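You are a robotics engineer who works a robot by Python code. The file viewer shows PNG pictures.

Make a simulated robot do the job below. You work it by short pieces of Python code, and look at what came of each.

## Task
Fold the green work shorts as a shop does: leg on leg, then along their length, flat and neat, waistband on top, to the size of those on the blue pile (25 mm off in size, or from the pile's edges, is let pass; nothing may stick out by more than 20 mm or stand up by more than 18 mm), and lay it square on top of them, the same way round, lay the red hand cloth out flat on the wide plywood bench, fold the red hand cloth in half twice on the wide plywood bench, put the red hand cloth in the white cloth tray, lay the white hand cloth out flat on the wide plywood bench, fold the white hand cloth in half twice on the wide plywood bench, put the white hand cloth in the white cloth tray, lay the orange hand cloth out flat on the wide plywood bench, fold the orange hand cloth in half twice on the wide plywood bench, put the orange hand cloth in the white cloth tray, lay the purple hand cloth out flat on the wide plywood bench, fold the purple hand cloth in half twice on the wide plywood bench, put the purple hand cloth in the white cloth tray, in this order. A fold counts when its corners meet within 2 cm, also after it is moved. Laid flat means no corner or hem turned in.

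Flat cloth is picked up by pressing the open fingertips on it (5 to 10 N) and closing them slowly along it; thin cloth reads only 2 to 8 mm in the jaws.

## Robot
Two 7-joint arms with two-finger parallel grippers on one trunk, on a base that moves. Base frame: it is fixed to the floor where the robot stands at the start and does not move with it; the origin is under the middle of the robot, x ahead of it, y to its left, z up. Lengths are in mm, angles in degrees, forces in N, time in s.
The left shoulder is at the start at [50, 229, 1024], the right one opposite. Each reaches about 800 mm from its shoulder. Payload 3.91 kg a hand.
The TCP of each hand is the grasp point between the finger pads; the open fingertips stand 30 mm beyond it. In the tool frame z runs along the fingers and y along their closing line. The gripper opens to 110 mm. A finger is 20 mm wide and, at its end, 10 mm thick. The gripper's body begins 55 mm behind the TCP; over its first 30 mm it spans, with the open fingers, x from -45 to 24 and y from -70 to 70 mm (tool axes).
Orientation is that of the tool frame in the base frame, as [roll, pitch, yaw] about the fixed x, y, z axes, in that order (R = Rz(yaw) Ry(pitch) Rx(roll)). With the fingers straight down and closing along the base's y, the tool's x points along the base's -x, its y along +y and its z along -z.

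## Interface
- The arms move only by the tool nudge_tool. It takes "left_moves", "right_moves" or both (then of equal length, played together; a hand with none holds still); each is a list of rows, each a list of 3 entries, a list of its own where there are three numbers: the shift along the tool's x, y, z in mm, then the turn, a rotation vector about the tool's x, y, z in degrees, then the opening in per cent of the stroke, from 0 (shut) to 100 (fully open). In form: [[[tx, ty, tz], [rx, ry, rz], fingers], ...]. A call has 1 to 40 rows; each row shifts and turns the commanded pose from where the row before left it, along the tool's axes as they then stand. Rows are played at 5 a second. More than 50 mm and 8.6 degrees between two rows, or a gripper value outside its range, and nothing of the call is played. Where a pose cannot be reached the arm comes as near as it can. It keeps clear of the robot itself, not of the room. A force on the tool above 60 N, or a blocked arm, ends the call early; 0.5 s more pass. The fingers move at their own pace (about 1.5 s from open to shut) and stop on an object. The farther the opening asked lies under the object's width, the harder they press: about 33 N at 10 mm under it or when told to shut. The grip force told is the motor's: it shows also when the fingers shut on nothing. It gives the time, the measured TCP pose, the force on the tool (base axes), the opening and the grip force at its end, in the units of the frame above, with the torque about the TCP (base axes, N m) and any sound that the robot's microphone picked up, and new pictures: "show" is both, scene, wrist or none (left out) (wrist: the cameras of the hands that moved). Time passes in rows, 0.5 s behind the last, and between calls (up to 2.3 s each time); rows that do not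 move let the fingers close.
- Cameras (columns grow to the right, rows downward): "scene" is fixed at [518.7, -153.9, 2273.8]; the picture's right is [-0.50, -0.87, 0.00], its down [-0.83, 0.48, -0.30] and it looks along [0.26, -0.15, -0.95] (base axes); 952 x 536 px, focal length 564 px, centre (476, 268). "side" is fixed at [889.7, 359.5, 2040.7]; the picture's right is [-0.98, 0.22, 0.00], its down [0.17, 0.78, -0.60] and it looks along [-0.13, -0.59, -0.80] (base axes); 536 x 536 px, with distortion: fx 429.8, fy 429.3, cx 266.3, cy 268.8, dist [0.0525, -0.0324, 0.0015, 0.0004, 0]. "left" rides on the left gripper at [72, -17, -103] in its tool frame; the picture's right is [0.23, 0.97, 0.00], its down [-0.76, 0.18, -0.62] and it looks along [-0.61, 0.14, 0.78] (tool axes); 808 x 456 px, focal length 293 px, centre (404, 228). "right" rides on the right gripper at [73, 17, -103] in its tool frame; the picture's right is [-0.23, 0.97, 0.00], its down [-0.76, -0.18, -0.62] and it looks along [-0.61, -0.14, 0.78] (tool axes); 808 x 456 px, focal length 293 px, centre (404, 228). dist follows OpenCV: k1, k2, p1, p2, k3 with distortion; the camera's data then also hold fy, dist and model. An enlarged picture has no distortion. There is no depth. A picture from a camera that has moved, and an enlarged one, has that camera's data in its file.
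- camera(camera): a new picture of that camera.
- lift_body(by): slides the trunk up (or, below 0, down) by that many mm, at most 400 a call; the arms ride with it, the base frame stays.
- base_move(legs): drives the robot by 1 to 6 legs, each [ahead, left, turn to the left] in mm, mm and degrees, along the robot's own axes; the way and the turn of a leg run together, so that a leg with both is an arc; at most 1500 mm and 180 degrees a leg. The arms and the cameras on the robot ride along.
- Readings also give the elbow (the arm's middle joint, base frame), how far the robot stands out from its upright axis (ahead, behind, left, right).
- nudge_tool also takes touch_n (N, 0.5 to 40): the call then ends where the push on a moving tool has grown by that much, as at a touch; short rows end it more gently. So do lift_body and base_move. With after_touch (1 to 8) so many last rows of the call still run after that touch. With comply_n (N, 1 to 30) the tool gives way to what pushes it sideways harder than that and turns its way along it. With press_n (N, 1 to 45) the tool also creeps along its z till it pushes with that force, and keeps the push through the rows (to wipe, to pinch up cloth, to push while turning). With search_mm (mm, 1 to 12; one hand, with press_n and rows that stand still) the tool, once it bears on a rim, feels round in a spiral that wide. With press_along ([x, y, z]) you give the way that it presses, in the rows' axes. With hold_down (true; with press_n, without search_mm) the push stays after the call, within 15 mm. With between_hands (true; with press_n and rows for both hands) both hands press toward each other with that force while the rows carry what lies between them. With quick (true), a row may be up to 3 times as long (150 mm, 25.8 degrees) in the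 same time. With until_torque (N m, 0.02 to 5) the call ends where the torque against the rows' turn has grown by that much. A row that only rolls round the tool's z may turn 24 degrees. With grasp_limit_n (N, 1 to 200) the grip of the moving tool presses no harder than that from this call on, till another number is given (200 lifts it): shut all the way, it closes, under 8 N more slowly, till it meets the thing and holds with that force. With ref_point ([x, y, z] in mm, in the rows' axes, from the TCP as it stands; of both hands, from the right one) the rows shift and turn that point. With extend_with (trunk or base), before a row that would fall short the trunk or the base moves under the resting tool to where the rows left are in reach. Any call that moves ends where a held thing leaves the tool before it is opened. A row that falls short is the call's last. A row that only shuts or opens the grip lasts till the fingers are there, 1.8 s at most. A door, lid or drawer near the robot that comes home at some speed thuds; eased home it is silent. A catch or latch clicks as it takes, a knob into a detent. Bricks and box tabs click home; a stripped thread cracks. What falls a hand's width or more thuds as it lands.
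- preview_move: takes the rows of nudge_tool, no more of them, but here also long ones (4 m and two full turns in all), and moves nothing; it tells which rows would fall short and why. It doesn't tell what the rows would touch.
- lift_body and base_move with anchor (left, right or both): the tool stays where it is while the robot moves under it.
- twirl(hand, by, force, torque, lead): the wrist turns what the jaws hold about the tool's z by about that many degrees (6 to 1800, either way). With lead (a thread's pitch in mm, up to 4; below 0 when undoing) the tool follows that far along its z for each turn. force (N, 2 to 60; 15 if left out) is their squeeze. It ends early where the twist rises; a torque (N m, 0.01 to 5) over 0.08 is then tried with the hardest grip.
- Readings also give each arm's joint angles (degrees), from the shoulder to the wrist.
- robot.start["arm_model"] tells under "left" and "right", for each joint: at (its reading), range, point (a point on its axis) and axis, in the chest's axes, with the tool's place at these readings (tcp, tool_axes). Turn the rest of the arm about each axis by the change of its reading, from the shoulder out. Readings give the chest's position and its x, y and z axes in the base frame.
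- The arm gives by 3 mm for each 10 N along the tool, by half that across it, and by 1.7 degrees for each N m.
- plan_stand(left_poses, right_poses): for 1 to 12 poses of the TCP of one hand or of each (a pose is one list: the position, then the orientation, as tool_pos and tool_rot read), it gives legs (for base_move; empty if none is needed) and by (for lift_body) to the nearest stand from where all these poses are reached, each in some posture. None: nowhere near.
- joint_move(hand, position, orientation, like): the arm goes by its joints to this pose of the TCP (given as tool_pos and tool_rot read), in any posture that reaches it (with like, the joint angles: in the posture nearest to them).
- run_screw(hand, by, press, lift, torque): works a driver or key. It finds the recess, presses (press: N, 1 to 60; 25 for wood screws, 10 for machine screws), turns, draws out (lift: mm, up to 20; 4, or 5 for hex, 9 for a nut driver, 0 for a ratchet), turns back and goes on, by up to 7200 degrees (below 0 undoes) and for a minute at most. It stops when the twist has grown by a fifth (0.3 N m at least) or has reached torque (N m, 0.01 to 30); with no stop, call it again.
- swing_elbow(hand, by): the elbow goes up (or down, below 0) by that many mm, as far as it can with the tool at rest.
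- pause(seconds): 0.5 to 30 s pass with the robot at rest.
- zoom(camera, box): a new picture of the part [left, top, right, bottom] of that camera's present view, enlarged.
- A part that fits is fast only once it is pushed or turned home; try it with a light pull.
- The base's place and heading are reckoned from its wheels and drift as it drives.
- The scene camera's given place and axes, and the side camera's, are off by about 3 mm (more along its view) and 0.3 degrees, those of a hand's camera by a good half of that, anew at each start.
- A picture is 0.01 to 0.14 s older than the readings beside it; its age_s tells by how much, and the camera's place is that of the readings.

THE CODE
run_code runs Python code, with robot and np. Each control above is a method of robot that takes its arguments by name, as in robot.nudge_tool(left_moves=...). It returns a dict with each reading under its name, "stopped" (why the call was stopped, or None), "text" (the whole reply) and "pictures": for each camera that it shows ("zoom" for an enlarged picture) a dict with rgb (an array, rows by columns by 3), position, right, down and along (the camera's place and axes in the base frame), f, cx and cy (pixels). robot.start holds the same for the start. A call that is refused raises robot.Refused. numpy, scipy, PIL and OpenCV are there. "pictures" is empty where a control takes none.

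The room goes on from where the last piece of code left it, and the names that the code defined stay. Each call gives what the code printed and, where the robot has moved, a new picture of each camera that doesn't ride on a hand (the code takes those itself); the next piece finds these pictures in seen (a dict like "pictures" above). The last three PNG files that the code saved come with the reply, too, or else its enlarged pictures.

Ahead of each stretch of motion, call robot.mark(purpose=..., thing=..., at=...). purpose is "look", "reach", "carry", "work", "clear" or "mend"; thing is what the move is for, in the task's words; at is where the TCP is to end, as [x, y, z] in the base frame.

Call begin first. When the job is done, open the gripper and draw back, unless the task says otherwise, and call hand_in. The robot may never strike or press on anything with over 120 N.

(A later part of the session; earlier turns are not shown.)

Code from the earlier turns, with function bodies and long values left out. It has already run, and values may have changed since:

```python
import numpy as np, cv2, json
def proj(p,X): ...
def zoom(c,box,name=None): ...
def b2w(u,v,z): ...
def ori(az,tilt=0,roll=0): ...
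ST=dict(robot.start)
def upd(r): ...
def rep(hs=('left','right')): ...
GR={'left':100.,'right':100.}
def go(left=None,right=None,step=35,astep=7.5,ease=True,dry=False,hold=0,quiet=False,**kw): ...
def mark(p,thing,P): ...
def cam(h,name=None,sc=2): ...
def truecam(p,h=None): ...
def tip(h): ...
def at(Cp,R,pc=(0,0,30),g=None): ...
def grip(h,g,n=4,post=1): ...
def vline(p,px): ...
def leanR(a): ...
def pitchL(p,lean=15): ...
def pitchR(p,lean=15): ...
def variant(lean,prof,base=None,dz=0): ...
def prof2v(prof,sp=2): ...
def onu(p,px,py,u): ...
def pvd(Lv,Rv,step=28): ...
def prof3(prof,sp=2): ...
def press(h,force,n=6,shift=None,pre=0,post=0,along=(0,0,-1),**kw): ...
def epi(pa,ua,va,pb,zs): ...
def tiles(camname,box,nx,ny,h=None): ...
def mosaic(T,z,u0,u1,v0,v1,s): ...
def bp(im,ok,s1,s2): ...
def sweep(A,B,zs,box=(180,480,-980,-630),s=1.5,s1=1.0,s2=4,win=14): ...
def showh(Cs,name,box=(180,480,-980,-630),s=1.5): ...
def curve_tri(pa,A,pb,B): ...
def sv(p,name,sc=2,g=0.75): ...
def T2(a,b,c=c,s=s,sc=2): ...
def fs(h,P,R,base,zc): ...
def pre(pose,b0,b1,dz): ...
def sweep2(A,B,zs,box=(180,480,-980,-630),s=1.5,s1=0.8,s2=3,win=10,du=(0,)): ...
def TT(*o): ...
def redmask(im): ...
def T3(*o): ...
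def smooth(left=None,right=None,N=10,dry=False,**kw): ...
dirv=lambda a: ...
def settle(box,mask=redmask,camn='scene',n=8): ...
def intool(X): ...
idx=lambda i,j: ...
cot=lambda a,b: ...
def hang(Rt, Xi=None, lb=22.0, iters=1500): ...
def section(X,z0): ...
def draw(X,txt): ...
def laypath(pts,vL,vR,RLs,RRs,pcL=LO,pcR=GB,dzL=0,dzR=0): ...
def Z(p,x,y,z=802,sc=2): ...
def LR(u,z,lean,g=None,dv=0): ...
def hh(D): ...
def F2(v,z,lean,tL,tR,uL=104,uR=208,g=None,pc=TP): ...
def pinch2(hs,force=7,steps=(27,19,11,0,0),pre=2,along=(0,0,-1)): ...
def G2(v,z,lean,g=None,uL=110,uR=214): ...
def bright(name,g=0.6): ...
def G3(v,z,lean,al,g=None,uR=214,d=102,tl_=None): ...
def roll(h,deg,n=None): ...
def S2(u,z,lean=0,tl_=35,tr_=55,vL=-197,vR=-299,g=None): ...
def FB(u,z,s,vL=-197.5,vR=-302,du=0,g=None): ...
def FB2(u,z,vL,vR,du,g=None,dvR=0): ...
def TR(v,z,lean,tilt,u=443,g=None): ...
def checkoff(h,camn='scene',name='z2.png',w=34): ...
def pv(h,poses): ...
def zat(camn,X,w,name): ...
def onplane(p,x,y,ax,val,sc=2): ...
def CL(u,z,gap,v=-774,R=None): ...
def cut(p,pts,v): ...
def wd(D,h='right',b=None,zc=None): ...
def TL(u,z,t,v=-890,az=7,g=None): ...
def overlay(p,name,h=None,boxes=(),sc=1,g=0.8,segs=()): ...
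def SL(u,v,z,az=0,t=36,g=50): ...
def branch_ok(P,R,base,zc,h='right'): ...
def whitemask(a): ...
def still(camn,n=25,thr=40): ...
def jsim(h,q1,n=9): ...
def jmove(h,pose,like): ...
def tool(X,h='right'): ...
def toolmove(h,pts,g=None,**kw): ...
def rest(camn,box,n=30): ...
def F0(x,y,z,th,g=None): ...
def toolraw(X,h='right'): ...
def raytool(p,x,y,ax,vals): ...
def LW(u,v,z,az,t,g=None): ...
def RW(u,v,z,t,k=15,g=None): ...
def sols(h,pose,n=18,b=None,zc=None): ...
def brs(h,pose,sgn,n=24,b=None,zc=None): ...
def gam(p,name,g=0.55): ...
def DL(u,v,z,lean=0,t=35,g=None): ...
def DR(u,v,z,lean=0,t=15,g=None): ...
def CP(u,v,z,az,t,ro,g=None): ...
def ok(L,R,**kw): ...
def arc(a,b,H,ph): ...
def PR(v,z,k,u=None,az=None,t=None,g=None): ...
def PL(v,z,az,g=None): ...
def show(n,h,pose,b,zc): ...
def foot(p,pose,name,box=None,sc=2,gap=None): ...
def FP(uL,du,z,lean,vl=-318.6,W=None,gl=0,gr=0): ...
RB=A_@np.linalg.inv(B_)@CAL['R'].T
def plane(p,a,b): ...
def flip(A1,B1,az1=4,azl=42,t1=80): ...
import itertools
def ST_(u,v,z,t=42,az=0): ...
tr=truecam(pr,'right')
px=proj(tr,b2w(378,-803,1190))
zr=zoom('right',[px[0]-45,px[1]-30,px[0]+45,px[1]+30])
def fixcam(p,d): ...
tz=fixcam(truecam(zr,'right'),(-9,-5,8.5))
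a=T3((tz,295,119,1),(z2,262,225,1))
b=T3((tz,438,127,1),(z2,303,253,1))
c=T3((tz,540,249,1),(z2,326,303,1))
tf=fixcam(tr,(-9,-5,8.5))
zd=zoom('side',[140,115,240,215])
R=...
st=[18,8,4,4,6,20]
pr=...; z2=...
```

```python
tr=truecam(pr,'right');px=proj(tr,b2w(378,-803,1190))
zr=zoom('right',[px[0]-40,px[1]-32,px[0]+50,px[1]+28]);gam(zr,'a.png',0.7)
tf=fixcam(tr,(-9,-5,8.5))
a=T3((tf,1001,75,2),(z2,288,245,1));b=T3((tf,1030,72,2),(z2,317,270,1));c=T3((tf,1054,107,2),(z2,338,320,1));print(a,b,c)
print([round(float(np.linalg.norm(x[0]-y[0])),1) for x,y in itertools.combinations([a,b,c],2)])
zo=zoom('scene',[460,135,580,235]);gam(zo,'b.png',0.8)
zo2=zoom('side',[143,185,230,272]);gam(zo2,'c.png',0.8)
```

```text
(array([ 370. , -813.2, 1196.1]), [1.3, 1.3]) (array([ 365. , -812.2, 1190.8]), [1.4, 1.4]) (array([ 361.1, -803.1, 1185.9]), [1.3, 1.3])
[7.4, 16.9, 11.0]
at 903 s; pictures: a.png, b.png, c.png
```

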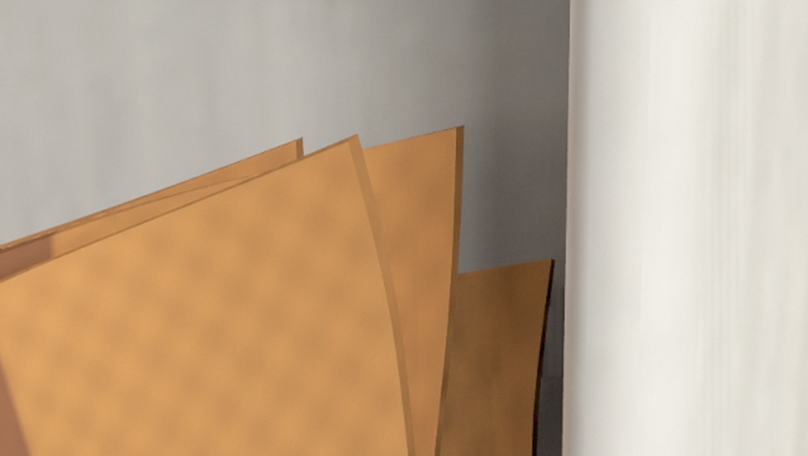

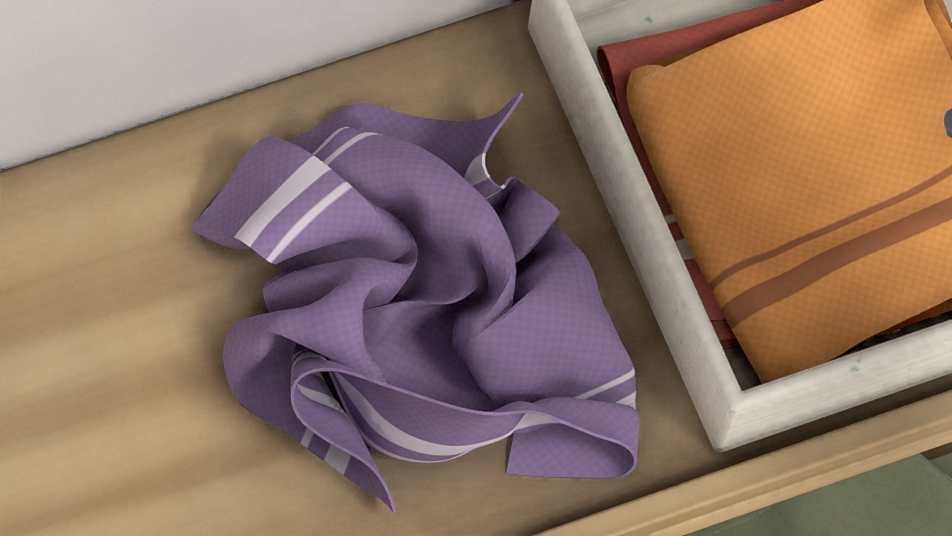

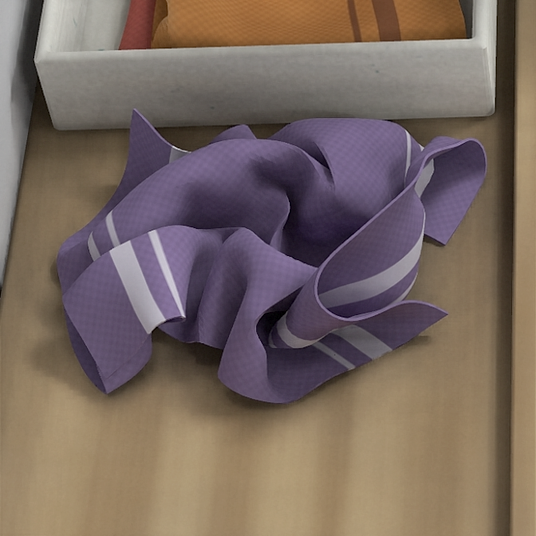

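```python
tz=fixcam(truecam(zr,'right'),(-9,-5,8.5))
print('LT',Z(tz,456,128,1190.8,1),'RB',Z(tz,551,260,1185.9,1),'LB',Z(tz,350,138,1196.1,1))
c_=Z(tz,551,260,1185.9,1)
for z in (1185,1187,1189,1191): x=Z(tz,296,141,z,1);print(x,np.linalg.norm(x-c_).round(1))
pts={'FLcorner':((395,512),(449,313)),'FRcorner':((507,475),(445,245)),'BR':((521,94),(136,108)),'BL':((193,229),(107,393)),'FL stripe':((335,470),(392,349)),'FL thin':((303,444),(352,369)),'FR curl':((636,455),(484,150)),'FR stripe':((516,428),(420,195)),'loop':((293,395),(318,300)),'hem mid':((440,409),(390,205))}
for k,(a,b) in pts.items(): print(k,T3((zo,*a,1),(zo2,*b,1)))
zl=zat('scene',(378,-515,1175),22,'a.png');zl2=zat('side',(378,-515,1175),14,'b.png');zq=zat('scene',(365,-595,1175),22,'c.png')
```

```text
LT [ 366.7 -812.5 1190.8] RB [ 362.4 -803.4 1185.9] LB [ 371.3 -813.6 1196.1]
[ 381.  -811.9 1185. ] 20.5
[ 380.  -812.3 1187. ] 19.8
[ 378.9 -812.6 1189. ] 19.1
[ 377.8 -812.9 1191. ] 18.8
FLcorner (array([ 358.1, -528.2, 1178. ]), [0.4, 0.4])
FRcorner (array([ 361.3, -577.1, 1168.6]), [0.2, 0.2])
BR (array([ 497.7, -633.7, 1204.6]), [0.2, 0.2])
BL (array([ 503.8, -497.3, 1168.7]), [0.3, 0.3])
FL stripe (array([ 383.4, -513.1, 1173.5]), [1.1, 1.1])
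FL thin (array([ 400.3, -506.1, 1168.9]), [0.5, 0.5])
FR curl (array([ 345.2, -623.3, 1182.4]), [1.7, 1.7])
FR stripe (array([ 369.3, -581.4, 1196.1]), [0.8, 0.8])
loop (array([ 405.9, -503. , 1215.3]), [2.5, 2.5])
hem mid (array([ 378.2, -551.8, 1220.6]), [1.4, 1.4])
at 903 s; pictures: a.png, b.png, c.png
```

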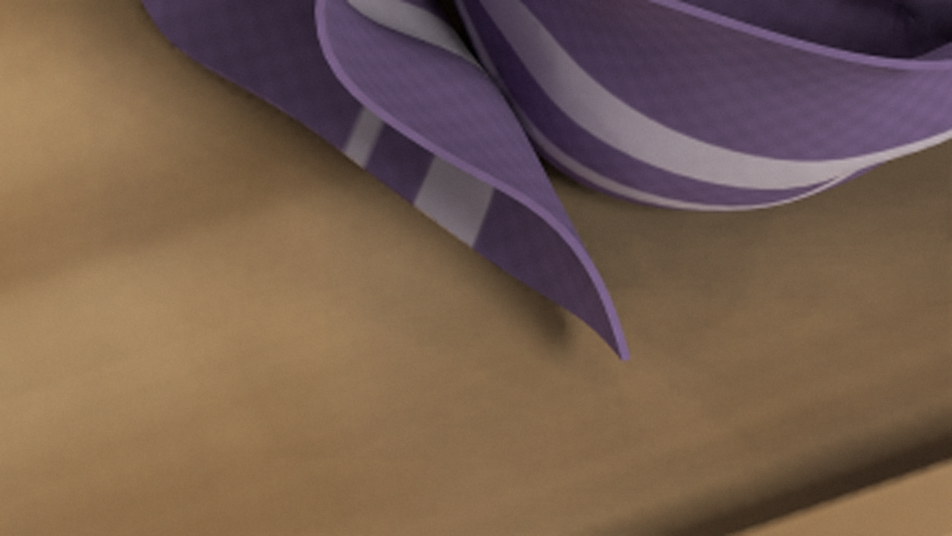

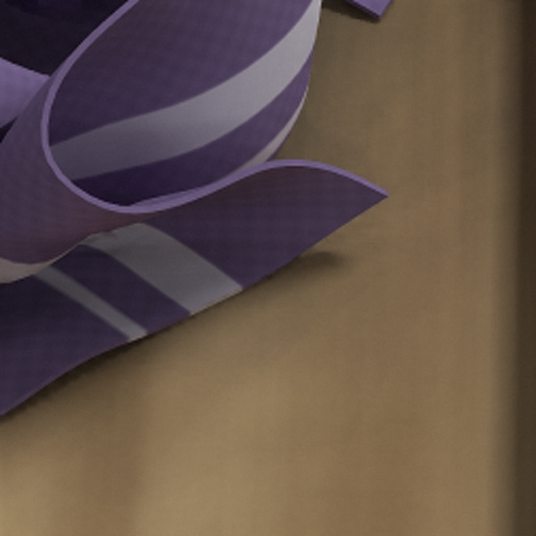

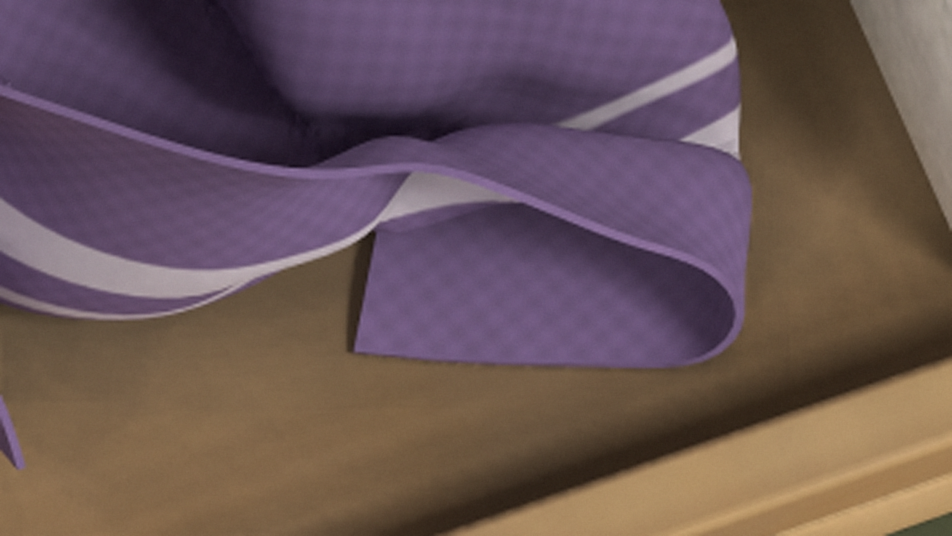

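```python
print('tip',T3((zl,627,358,1),(zl2,388,195,1)),'hem1',T3((zl,570,235,1),(zl2,300,162,1)),'hem2',T3((zl,490,180,1),(zl2,225,187,1)),'hem3',T3((zl,345,85,1),(zl2,100,202,1)))
print('edge',T3((zl,474,247,1),(zl2,243,290,1)),T3((zl,415,205,1),(zl2,191,315,1)))
L=[CP(290,-420,1265,-8,40,0,22),CP(325,-510,1245,14,44,0,18),CP(338,-535,1218,20,45,0,17)]
D=go(L,[(None,None,None)]*3,step=[40,34,18],dry=True);print(hh(D))
```

```text
tip (array([ 358.5, -528.6, 1177.1]), [0.2, 0.2]) hem1 (array([ 372. , -525.2, 1190.1]), [0.6, 0.6]) hem2 (array([ 383.1, -518.3, 1191.7]), [0.4, 0.4]) hem3 (array([ 399.5, -504. , 1203.6]), [2.5, 2.5])
edge (array([ 383.3, -517. , 1167.6]), [0.2, 0.2]) (array([ 391.7, -511.8, 1167.5]), [0.1, 0.1])
rows 10 {'left': {('fing', 'purple'): (11, 9)}, 'right': {}}
every row is in reach
[285, 257, 226, 193, 152, 112, 81, 62, 52, 49]
at 903 s; pictures: scene, side
```

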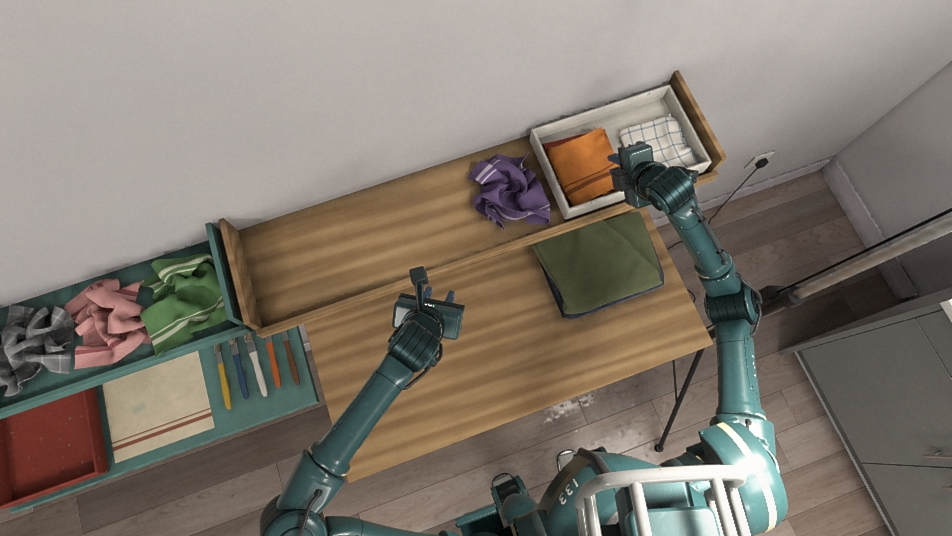

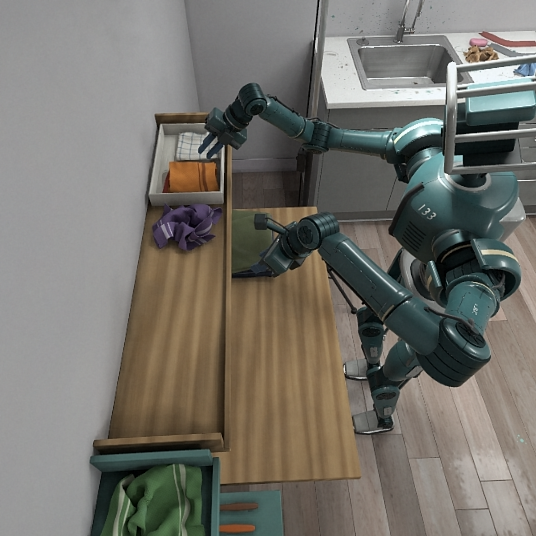

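```python
L=[CP(285,-420,1265,-8,42,0,22),CP(318,-510,1240,12,50,0,19),CP(338,-533,1207,18,54,0,18)]
D=go(L,[(None,None,None)]*3,step=[40,34,18],dry=True);print(hh(D))
if min(hh(D))>30 and ok(L,None,step=[40,34,18]):
    mark('reach','purple hand cloth',CP(379,-520,1171,18,54,0)[0]);go(L,None,step=[40,34,18])
    pl=cam('left','a.png');tl=truecam(pl,'left')
    zl=truecam(zoom('left',[320,100,500,240]),'left');foot(zl,CP(379,-520,1171,18,54,0,18),'b.png',sc=1)
    zd=zoom('side',[175,205,245,275]);gam(zd,'c.png',0.8)
```

```text
rows 11 {'left': {('fing', 'purple'): (12, 10)}, 'right': {}}
every row is in reach
[286, 262, 234, 205, 169, 129, 97, 78, 66, 61, 61]
rows 11 {'left': {('fing', 'purple'): (12, 10)}}
every row is in reach
{"left joints allow a turn about the tool's z of": [280.0, -90.0]}
t 906.0 stopped None base [-256.1 -491.6    0.2] chest z 1278.5
  left [ 314.7 -541.1 1225. ] [18.3 53.9  0.2] w 20.8 gf 0.2 F [-1.5  0.4 -1.3] q [ 125.   -6. -122.   82. -104.   73.  107.] elb [  49. -314. 1445.]
at 906 s; pictures: scene, side, a.png, b.png, c.png
```

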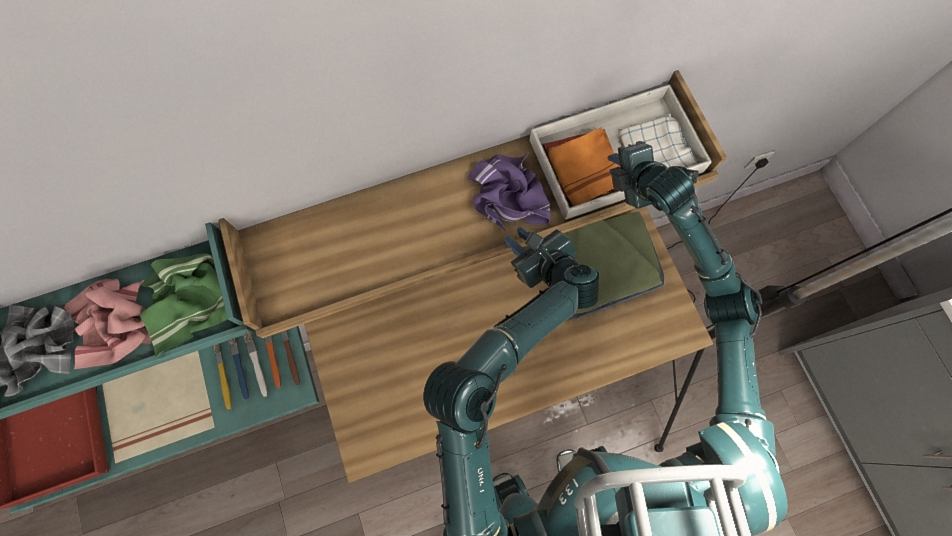

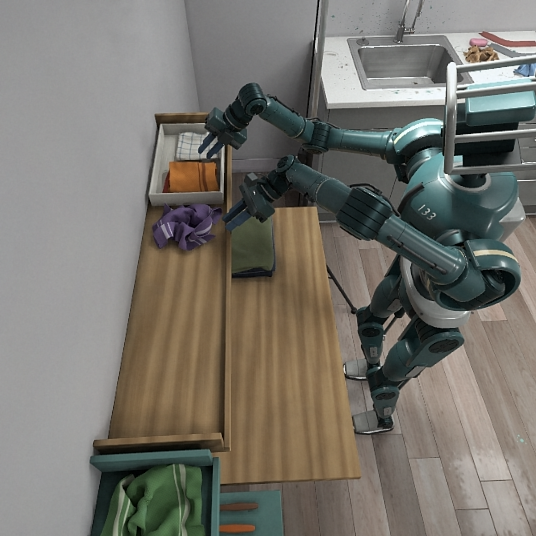

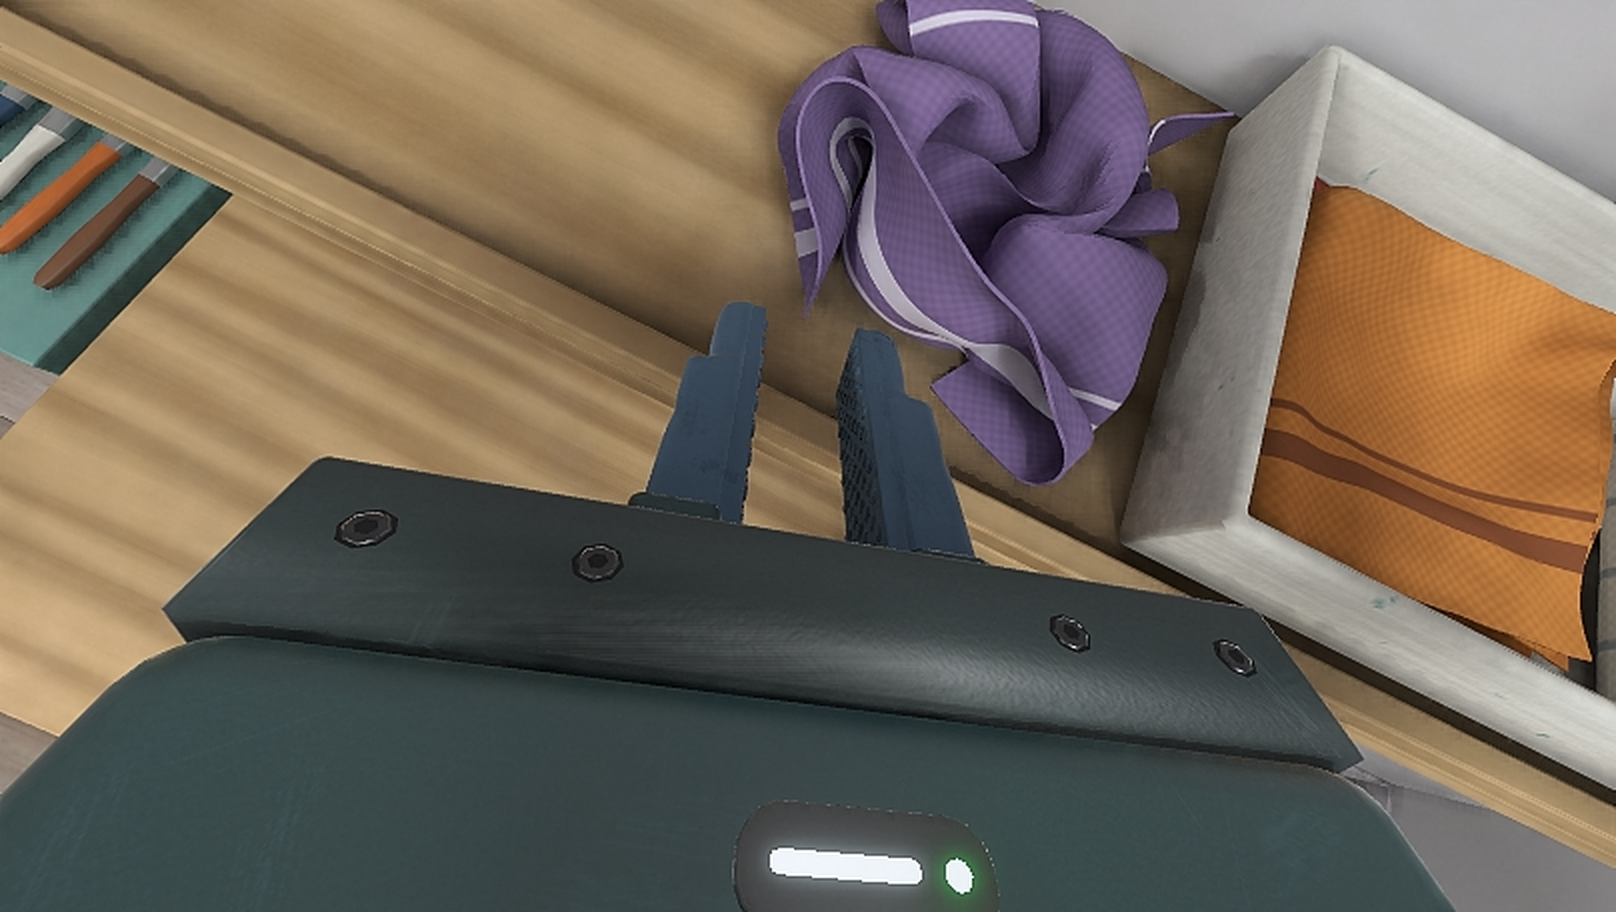

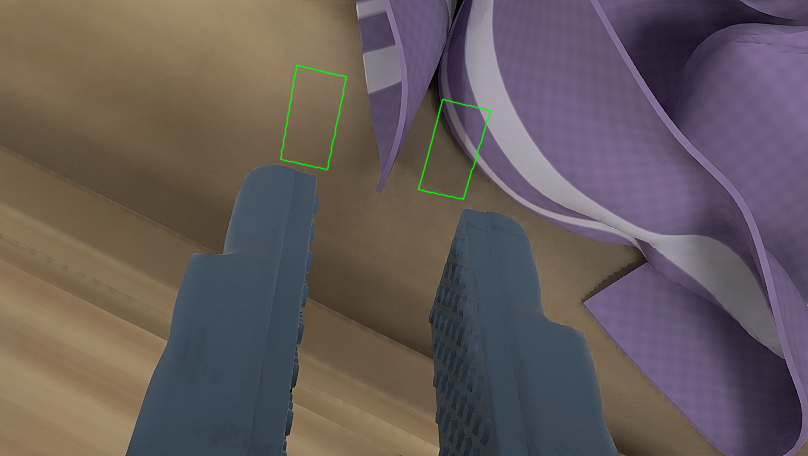

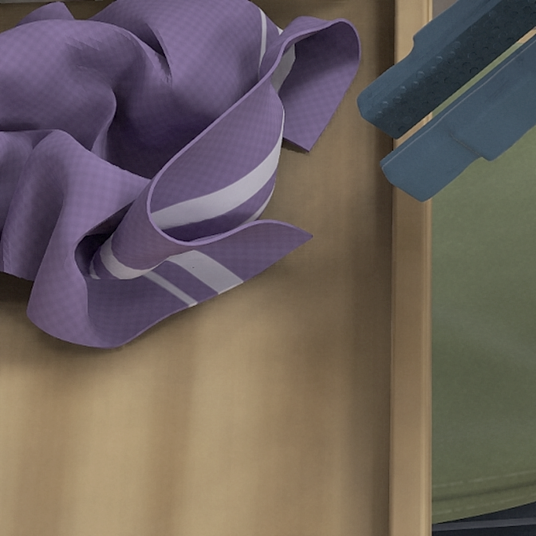

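```python
c=Z(zl,379,191,1171.5,1);print(c,Z(zl,370,95,1162,1))
T_=c+np.array([20*np.cos(np.radians(20)),20*np.sin(np.radians(20))+1.5,0]);T_[2]=1170;print(T_)
L=[CP(*(T_-ori(18,54)[:,2]*22),18,54,0,17),CP(*T_,18,54,0,16)]
if ok(L,None,step=[12,8]):
    go(L,None,step=[12,8])
    zl2=zoom('left',[320,100,500,240]);gam(zl2,'a.png',0.8)
    zd=zoom('side',[175,205,245,275]);gam(zd,'b.png',0.8)
```

```text
[ 366.8 -524.9 1171.5] [ 391.9 -512.2 1162. ]
[ 385.6 -516.6 1170. ]
rows 8 {'left': {('fing', 'purple'): (-23, 4), ('fing', 'lip'): (19, 7), ('fing', 'orange'): (7, 7), ('fing', 'shelf'): (7, 7), ('body', 'lip'): (14, 7), ('body', 'purple'): (19, 7)}}
every row is in reach
{"left joints allow a turn about the tool's z of": [280.0, -70.0]}
t 908.4 stopped None base [-256.1 -491.6    0.2] chest z 1278.5
  left [ 362.4 -524.7 1187.4] [18.  54.2 -0.1] w 17.8 gf 0.1 F [-2.   0.6 -1.2] q [ 118.   -7. -126.   74. -108.   68.  105.] elb [  68. -313. 1411.]
at 908 s; pictures: scene, side, a.png, b.png
```

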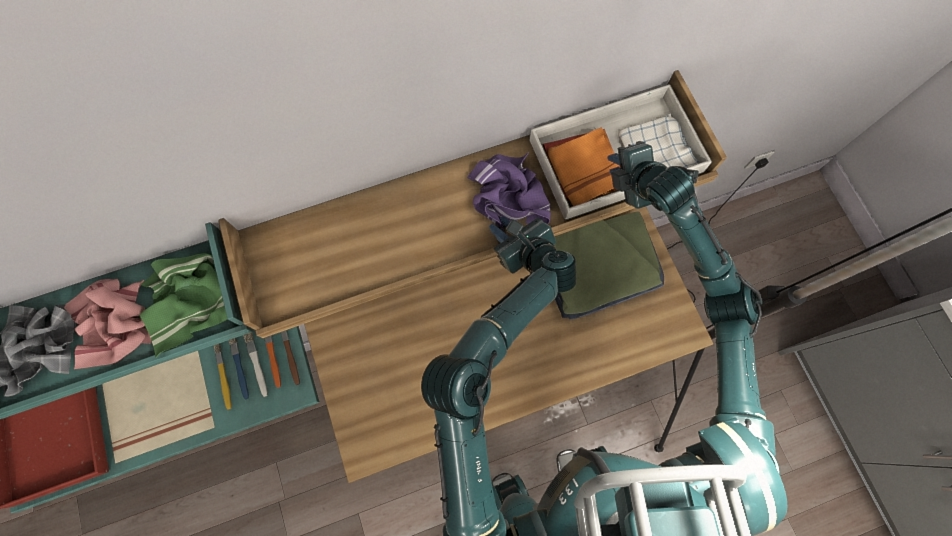

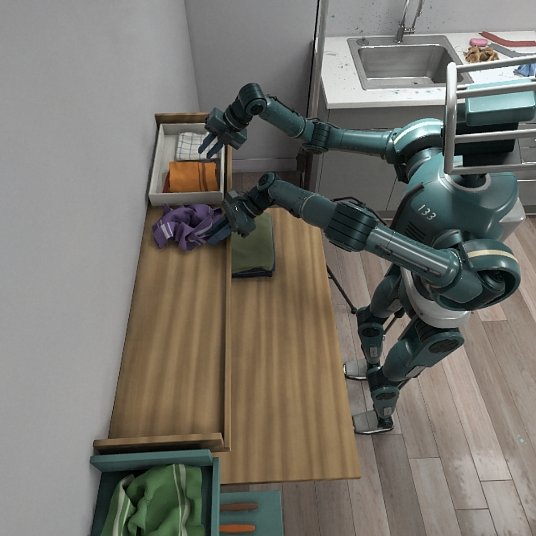

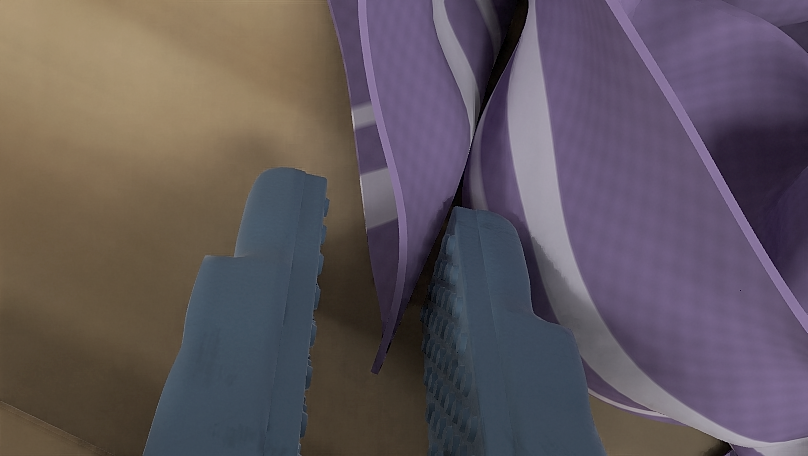

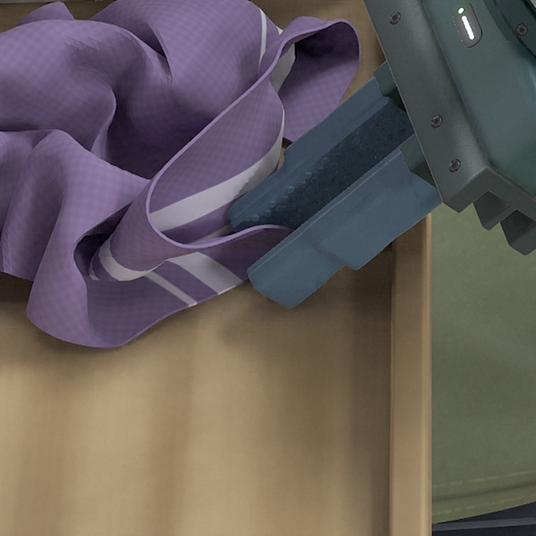

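```python
z0=[0,0,0];upd(robot.nudge_tool(left_moves=[[z0,z0,0]]));GR['left']=0;rep(['left'])
L=[CP(382,-505,1192,14,52,12,0),CP(378,-462,1214,6,49,42,0),CP(376,-405,1214,-2,46,72,0),CP(376,-352,1205,-8,45,85,0)]
if ST['left_gripper_width']>0.6 and ok(L,None,step=20):
    mark('work','purple hand cloth',L[-1][0]);go(L,None,step=20)
    zo=zoom('scene',[420,135,580,275]);gam(zo,'a.png',0.8)
    zo2=zoom('side',[140,190,250,300]);gam(zo2,'b.png',0.8)
```

```text
t 909.2 stopped None base [-256.1 -491.6    0.2] chest z 1278.5
  left [ 361.3 -524.4 1187.2] [18.  54.2 -0.1] w 1.9 gf 33.0 F [-1.7  0.4 -1. ] q [ 118.   -6. -126.   74. -108.   68.  105.] elb [  68. -312. 1411.]
rows 16 {'left': {('fing', 'shelf'): (11, 0), ('fing', 'lip'): (23, 0), ('fing', 'purple'): (-22, 0), ('fing', 'orange'): (-14, 15), ('body', 'lip'): (18, 0), ('body', 'purple'): (22, 0)}}
every row is in reach
{"left joints allow a turn about the tool's z of": [150.0, -200.0]}
t 912.8 stopped None base [-256.1 -491.6    0.2] chest z 1279.0
  left [ 356.1 -348.2 1226.2] [-8.4 45.1 84.8] w 1.8 gf 33.1 F [-1.8  0.1 -1.2] q [ 124.   35. -123.   96. -102.   47.  -24.] elb [  14.  -98. 1419.]
at 913 s; pictures: scene, side, a.png, b.png
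```

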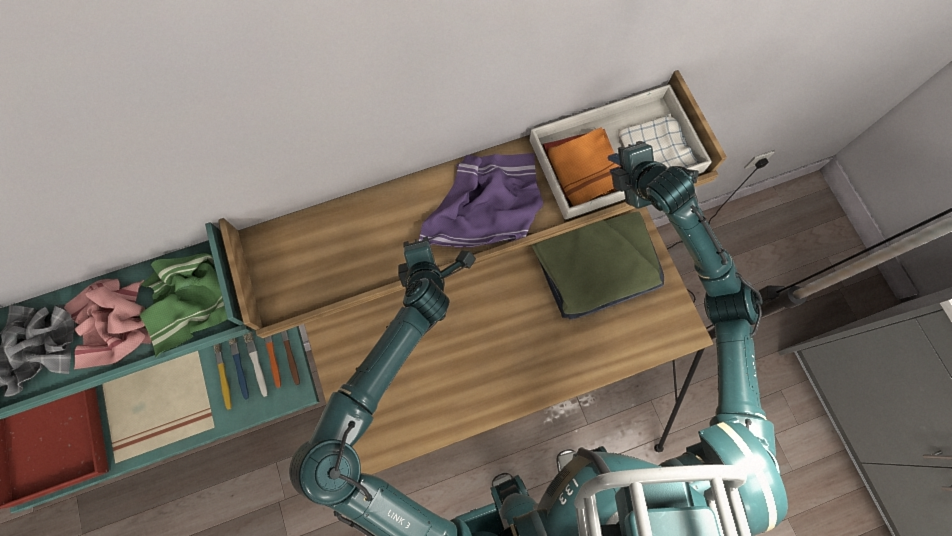

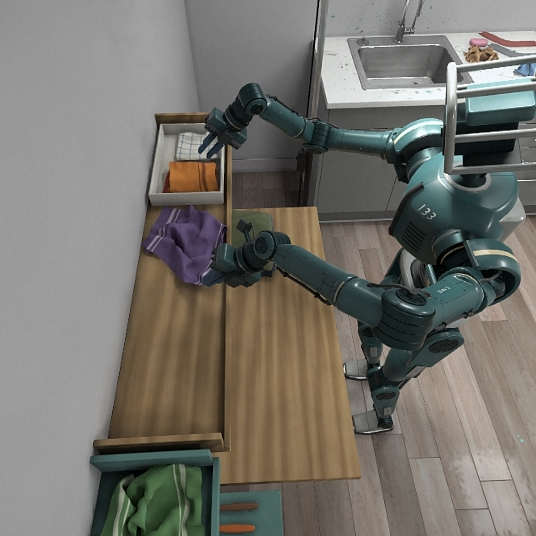

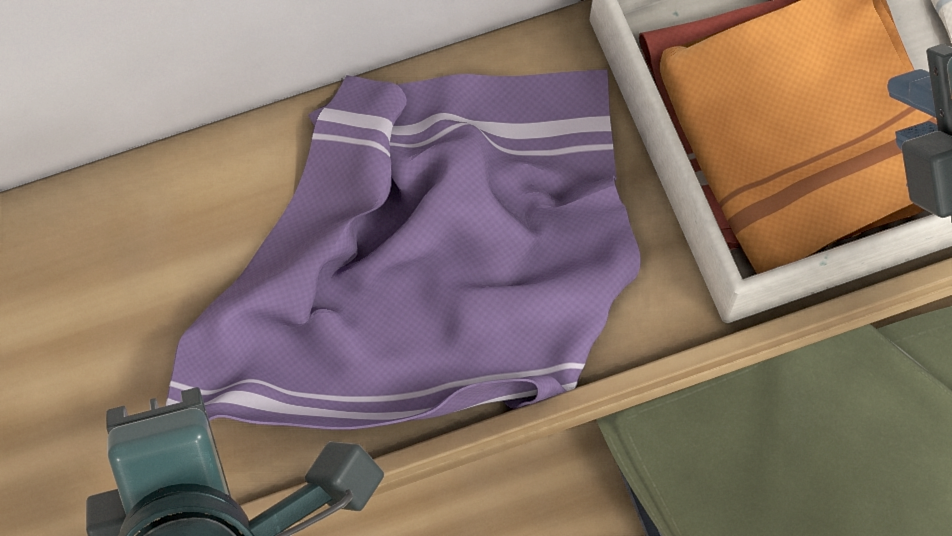

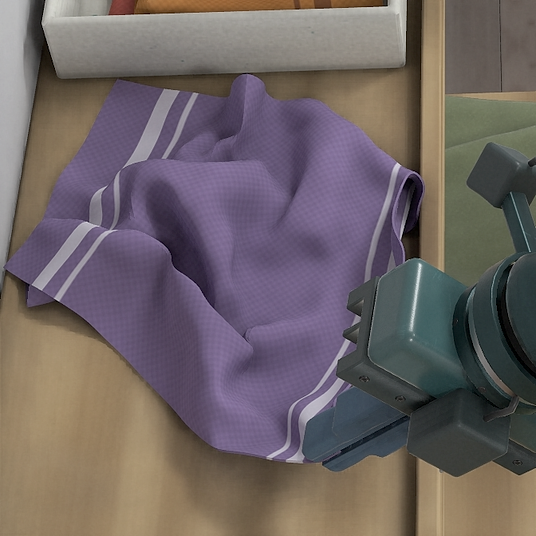

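```python
zq=zat('scene',(345,-560,1175),22,'a.png');zq2=zat('side',(345,-560,1175),14,'b.png');pl=cam('left','c.png')
```

```text
at 913 s; pictures: a.png, b.png, c.png
```

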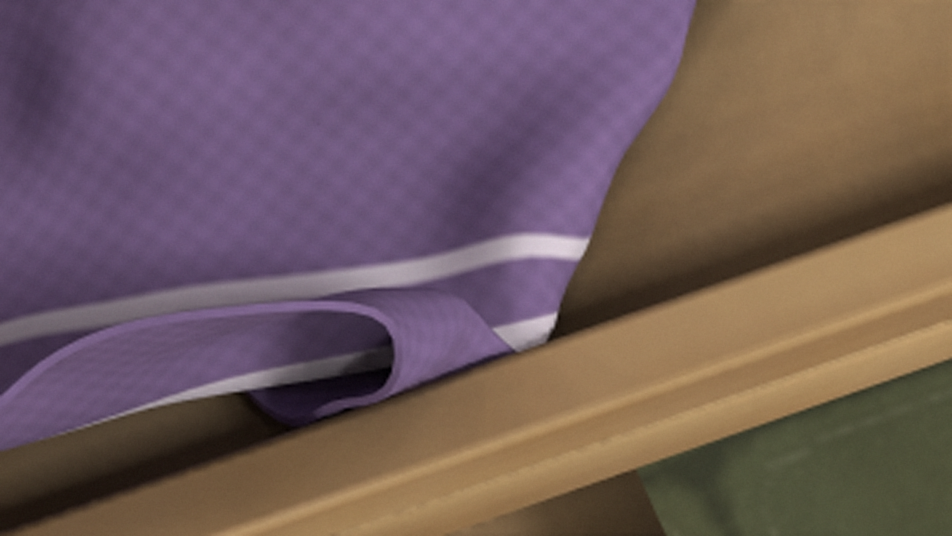

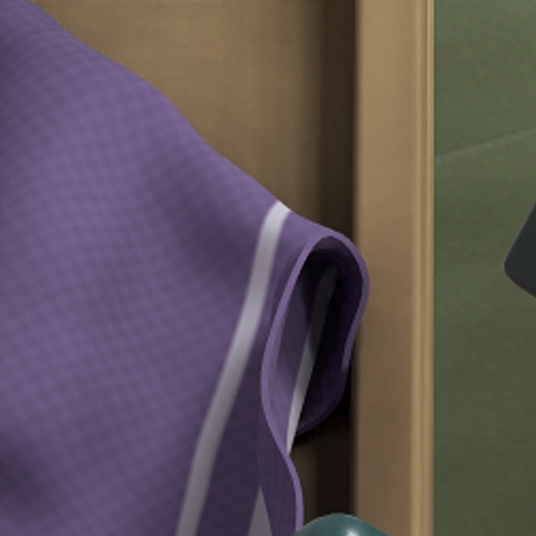

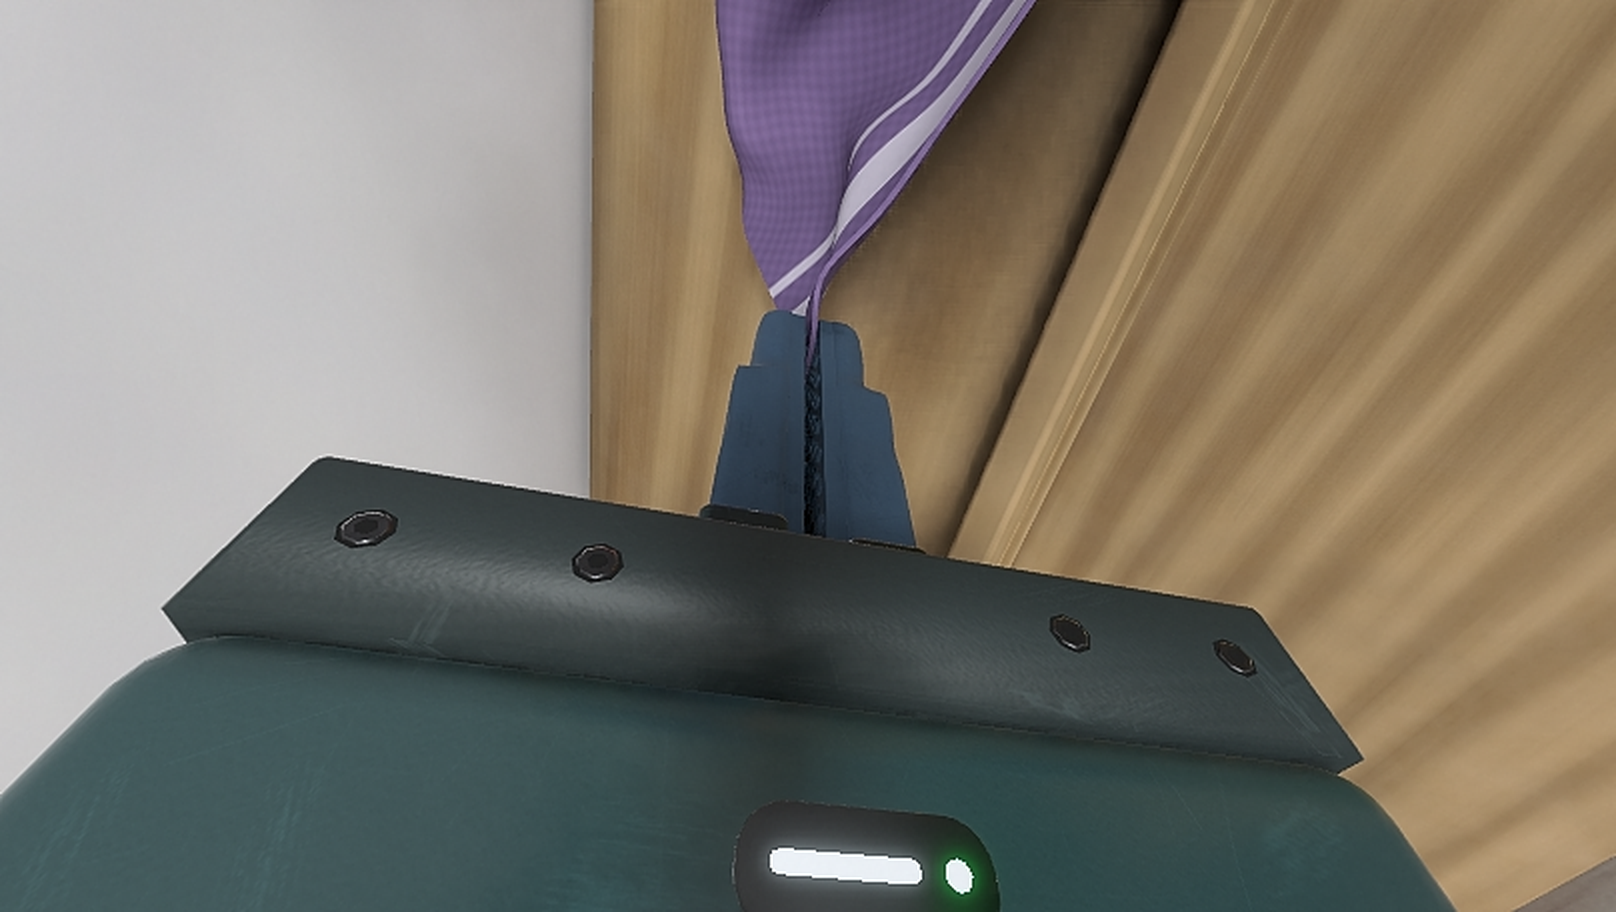

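```python
L=[CP(390,-310,1200,-10,45,88,0),CP(408,-255,1195,-12,45,90,0)]
if ok(L,None,step=16):
    go(L,None,step=16)
    zo=zoom('scene',[380,150,560,295]);gam(zo,'a.png',0.8)
    zo2=zoom('side',[135,200,260,325]);gam(zo2,'b.png',0.8)
```

```text
rows 8 {'left': {('fing', 'orange'): (-17, 1)}}
every row is in reach
{"left joints allow a turn about the tool's z of": [110.0, -230.0]}
t 914.8 stopped None base [-256.1 -491.6    0.2] chest z 1279.0
  left [ 386.9 -250.4 1216.5] [-12.2  45.1  89.7] w 1.8 gf 33.0 F [-1.3 -0.  -1.6] q [ 120.   46. -122.   87.  -92.   41.  -57.] elb [  -6.  -52. 1384.]
at 915 s; pictures: scene, side, a.png, b.png
```

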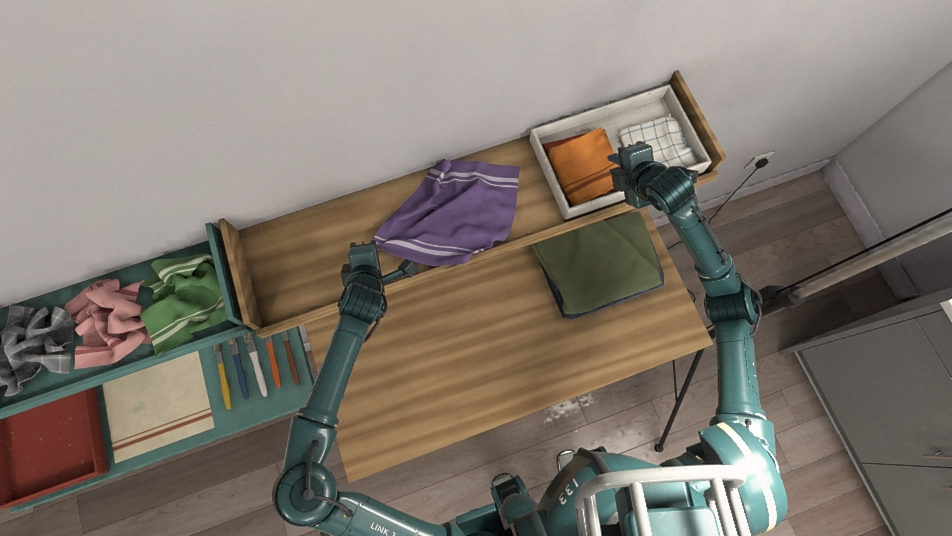

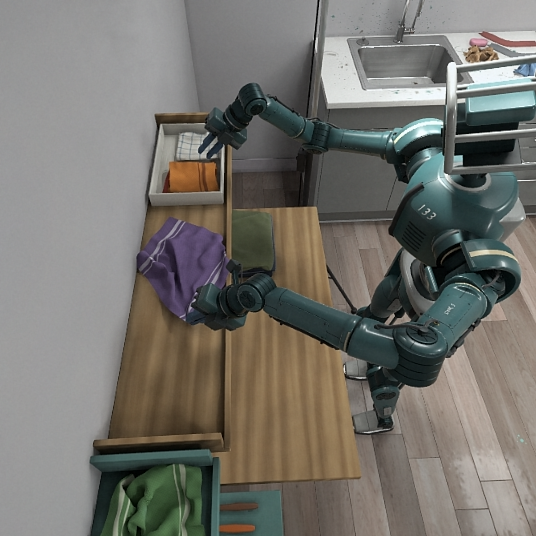

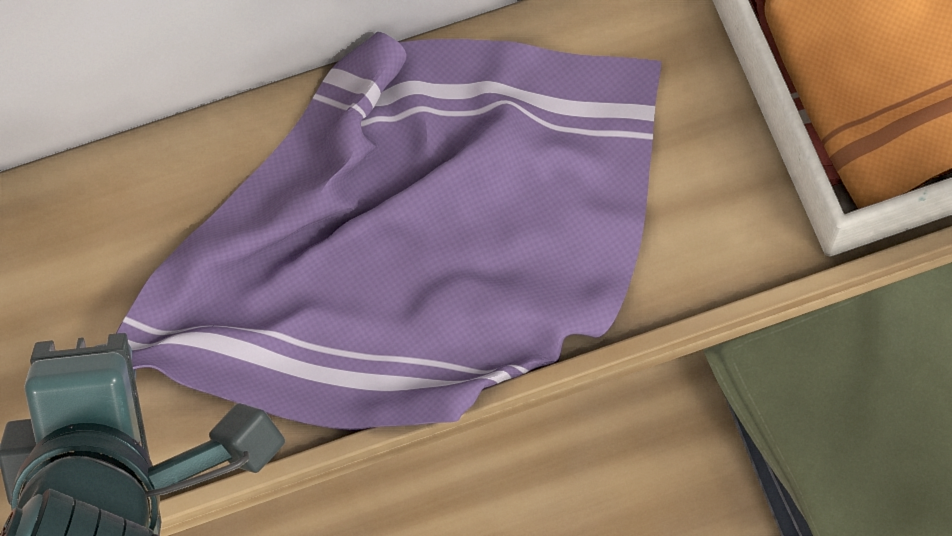

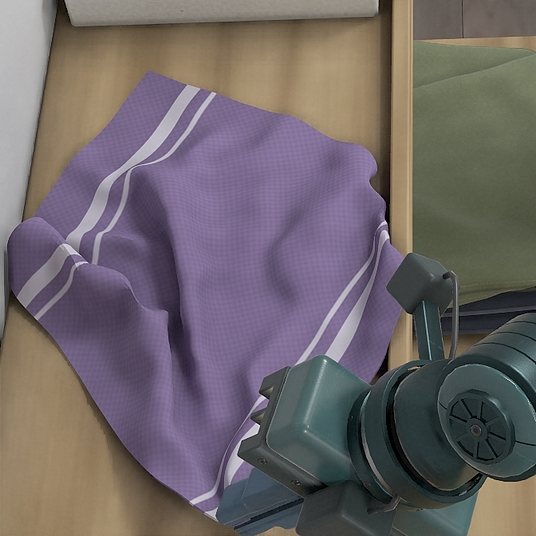

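```python
zq=zat('scene',(345,-480,1175),32,'a.png');zq2=zat('side',(345,-480,1175),20,'b.png');pr=cam('right','c.png')
for k,a in {'hem fold':(460,421),'stripe':(500,378),'edge':(560,358),'edge2':(610,333),'BR':(662,61),'BL':(345,55)}.items(): print(k,Z(zo,*a,1172,1))
```

```text
hem fold [ 319.8 -427.7 1172. ]
stripe [ 335.8 -457.2 1172. ]
edge [ 335.4 -492.9 1172. ]
edge2 [ 339.7 -524.5 1172. ]
BR [ 487.7 -614.  1172. ]
BL [ 555.2 -440.6 1172. ]
at 915 s; pictures: a.png, b.png, c.png
```

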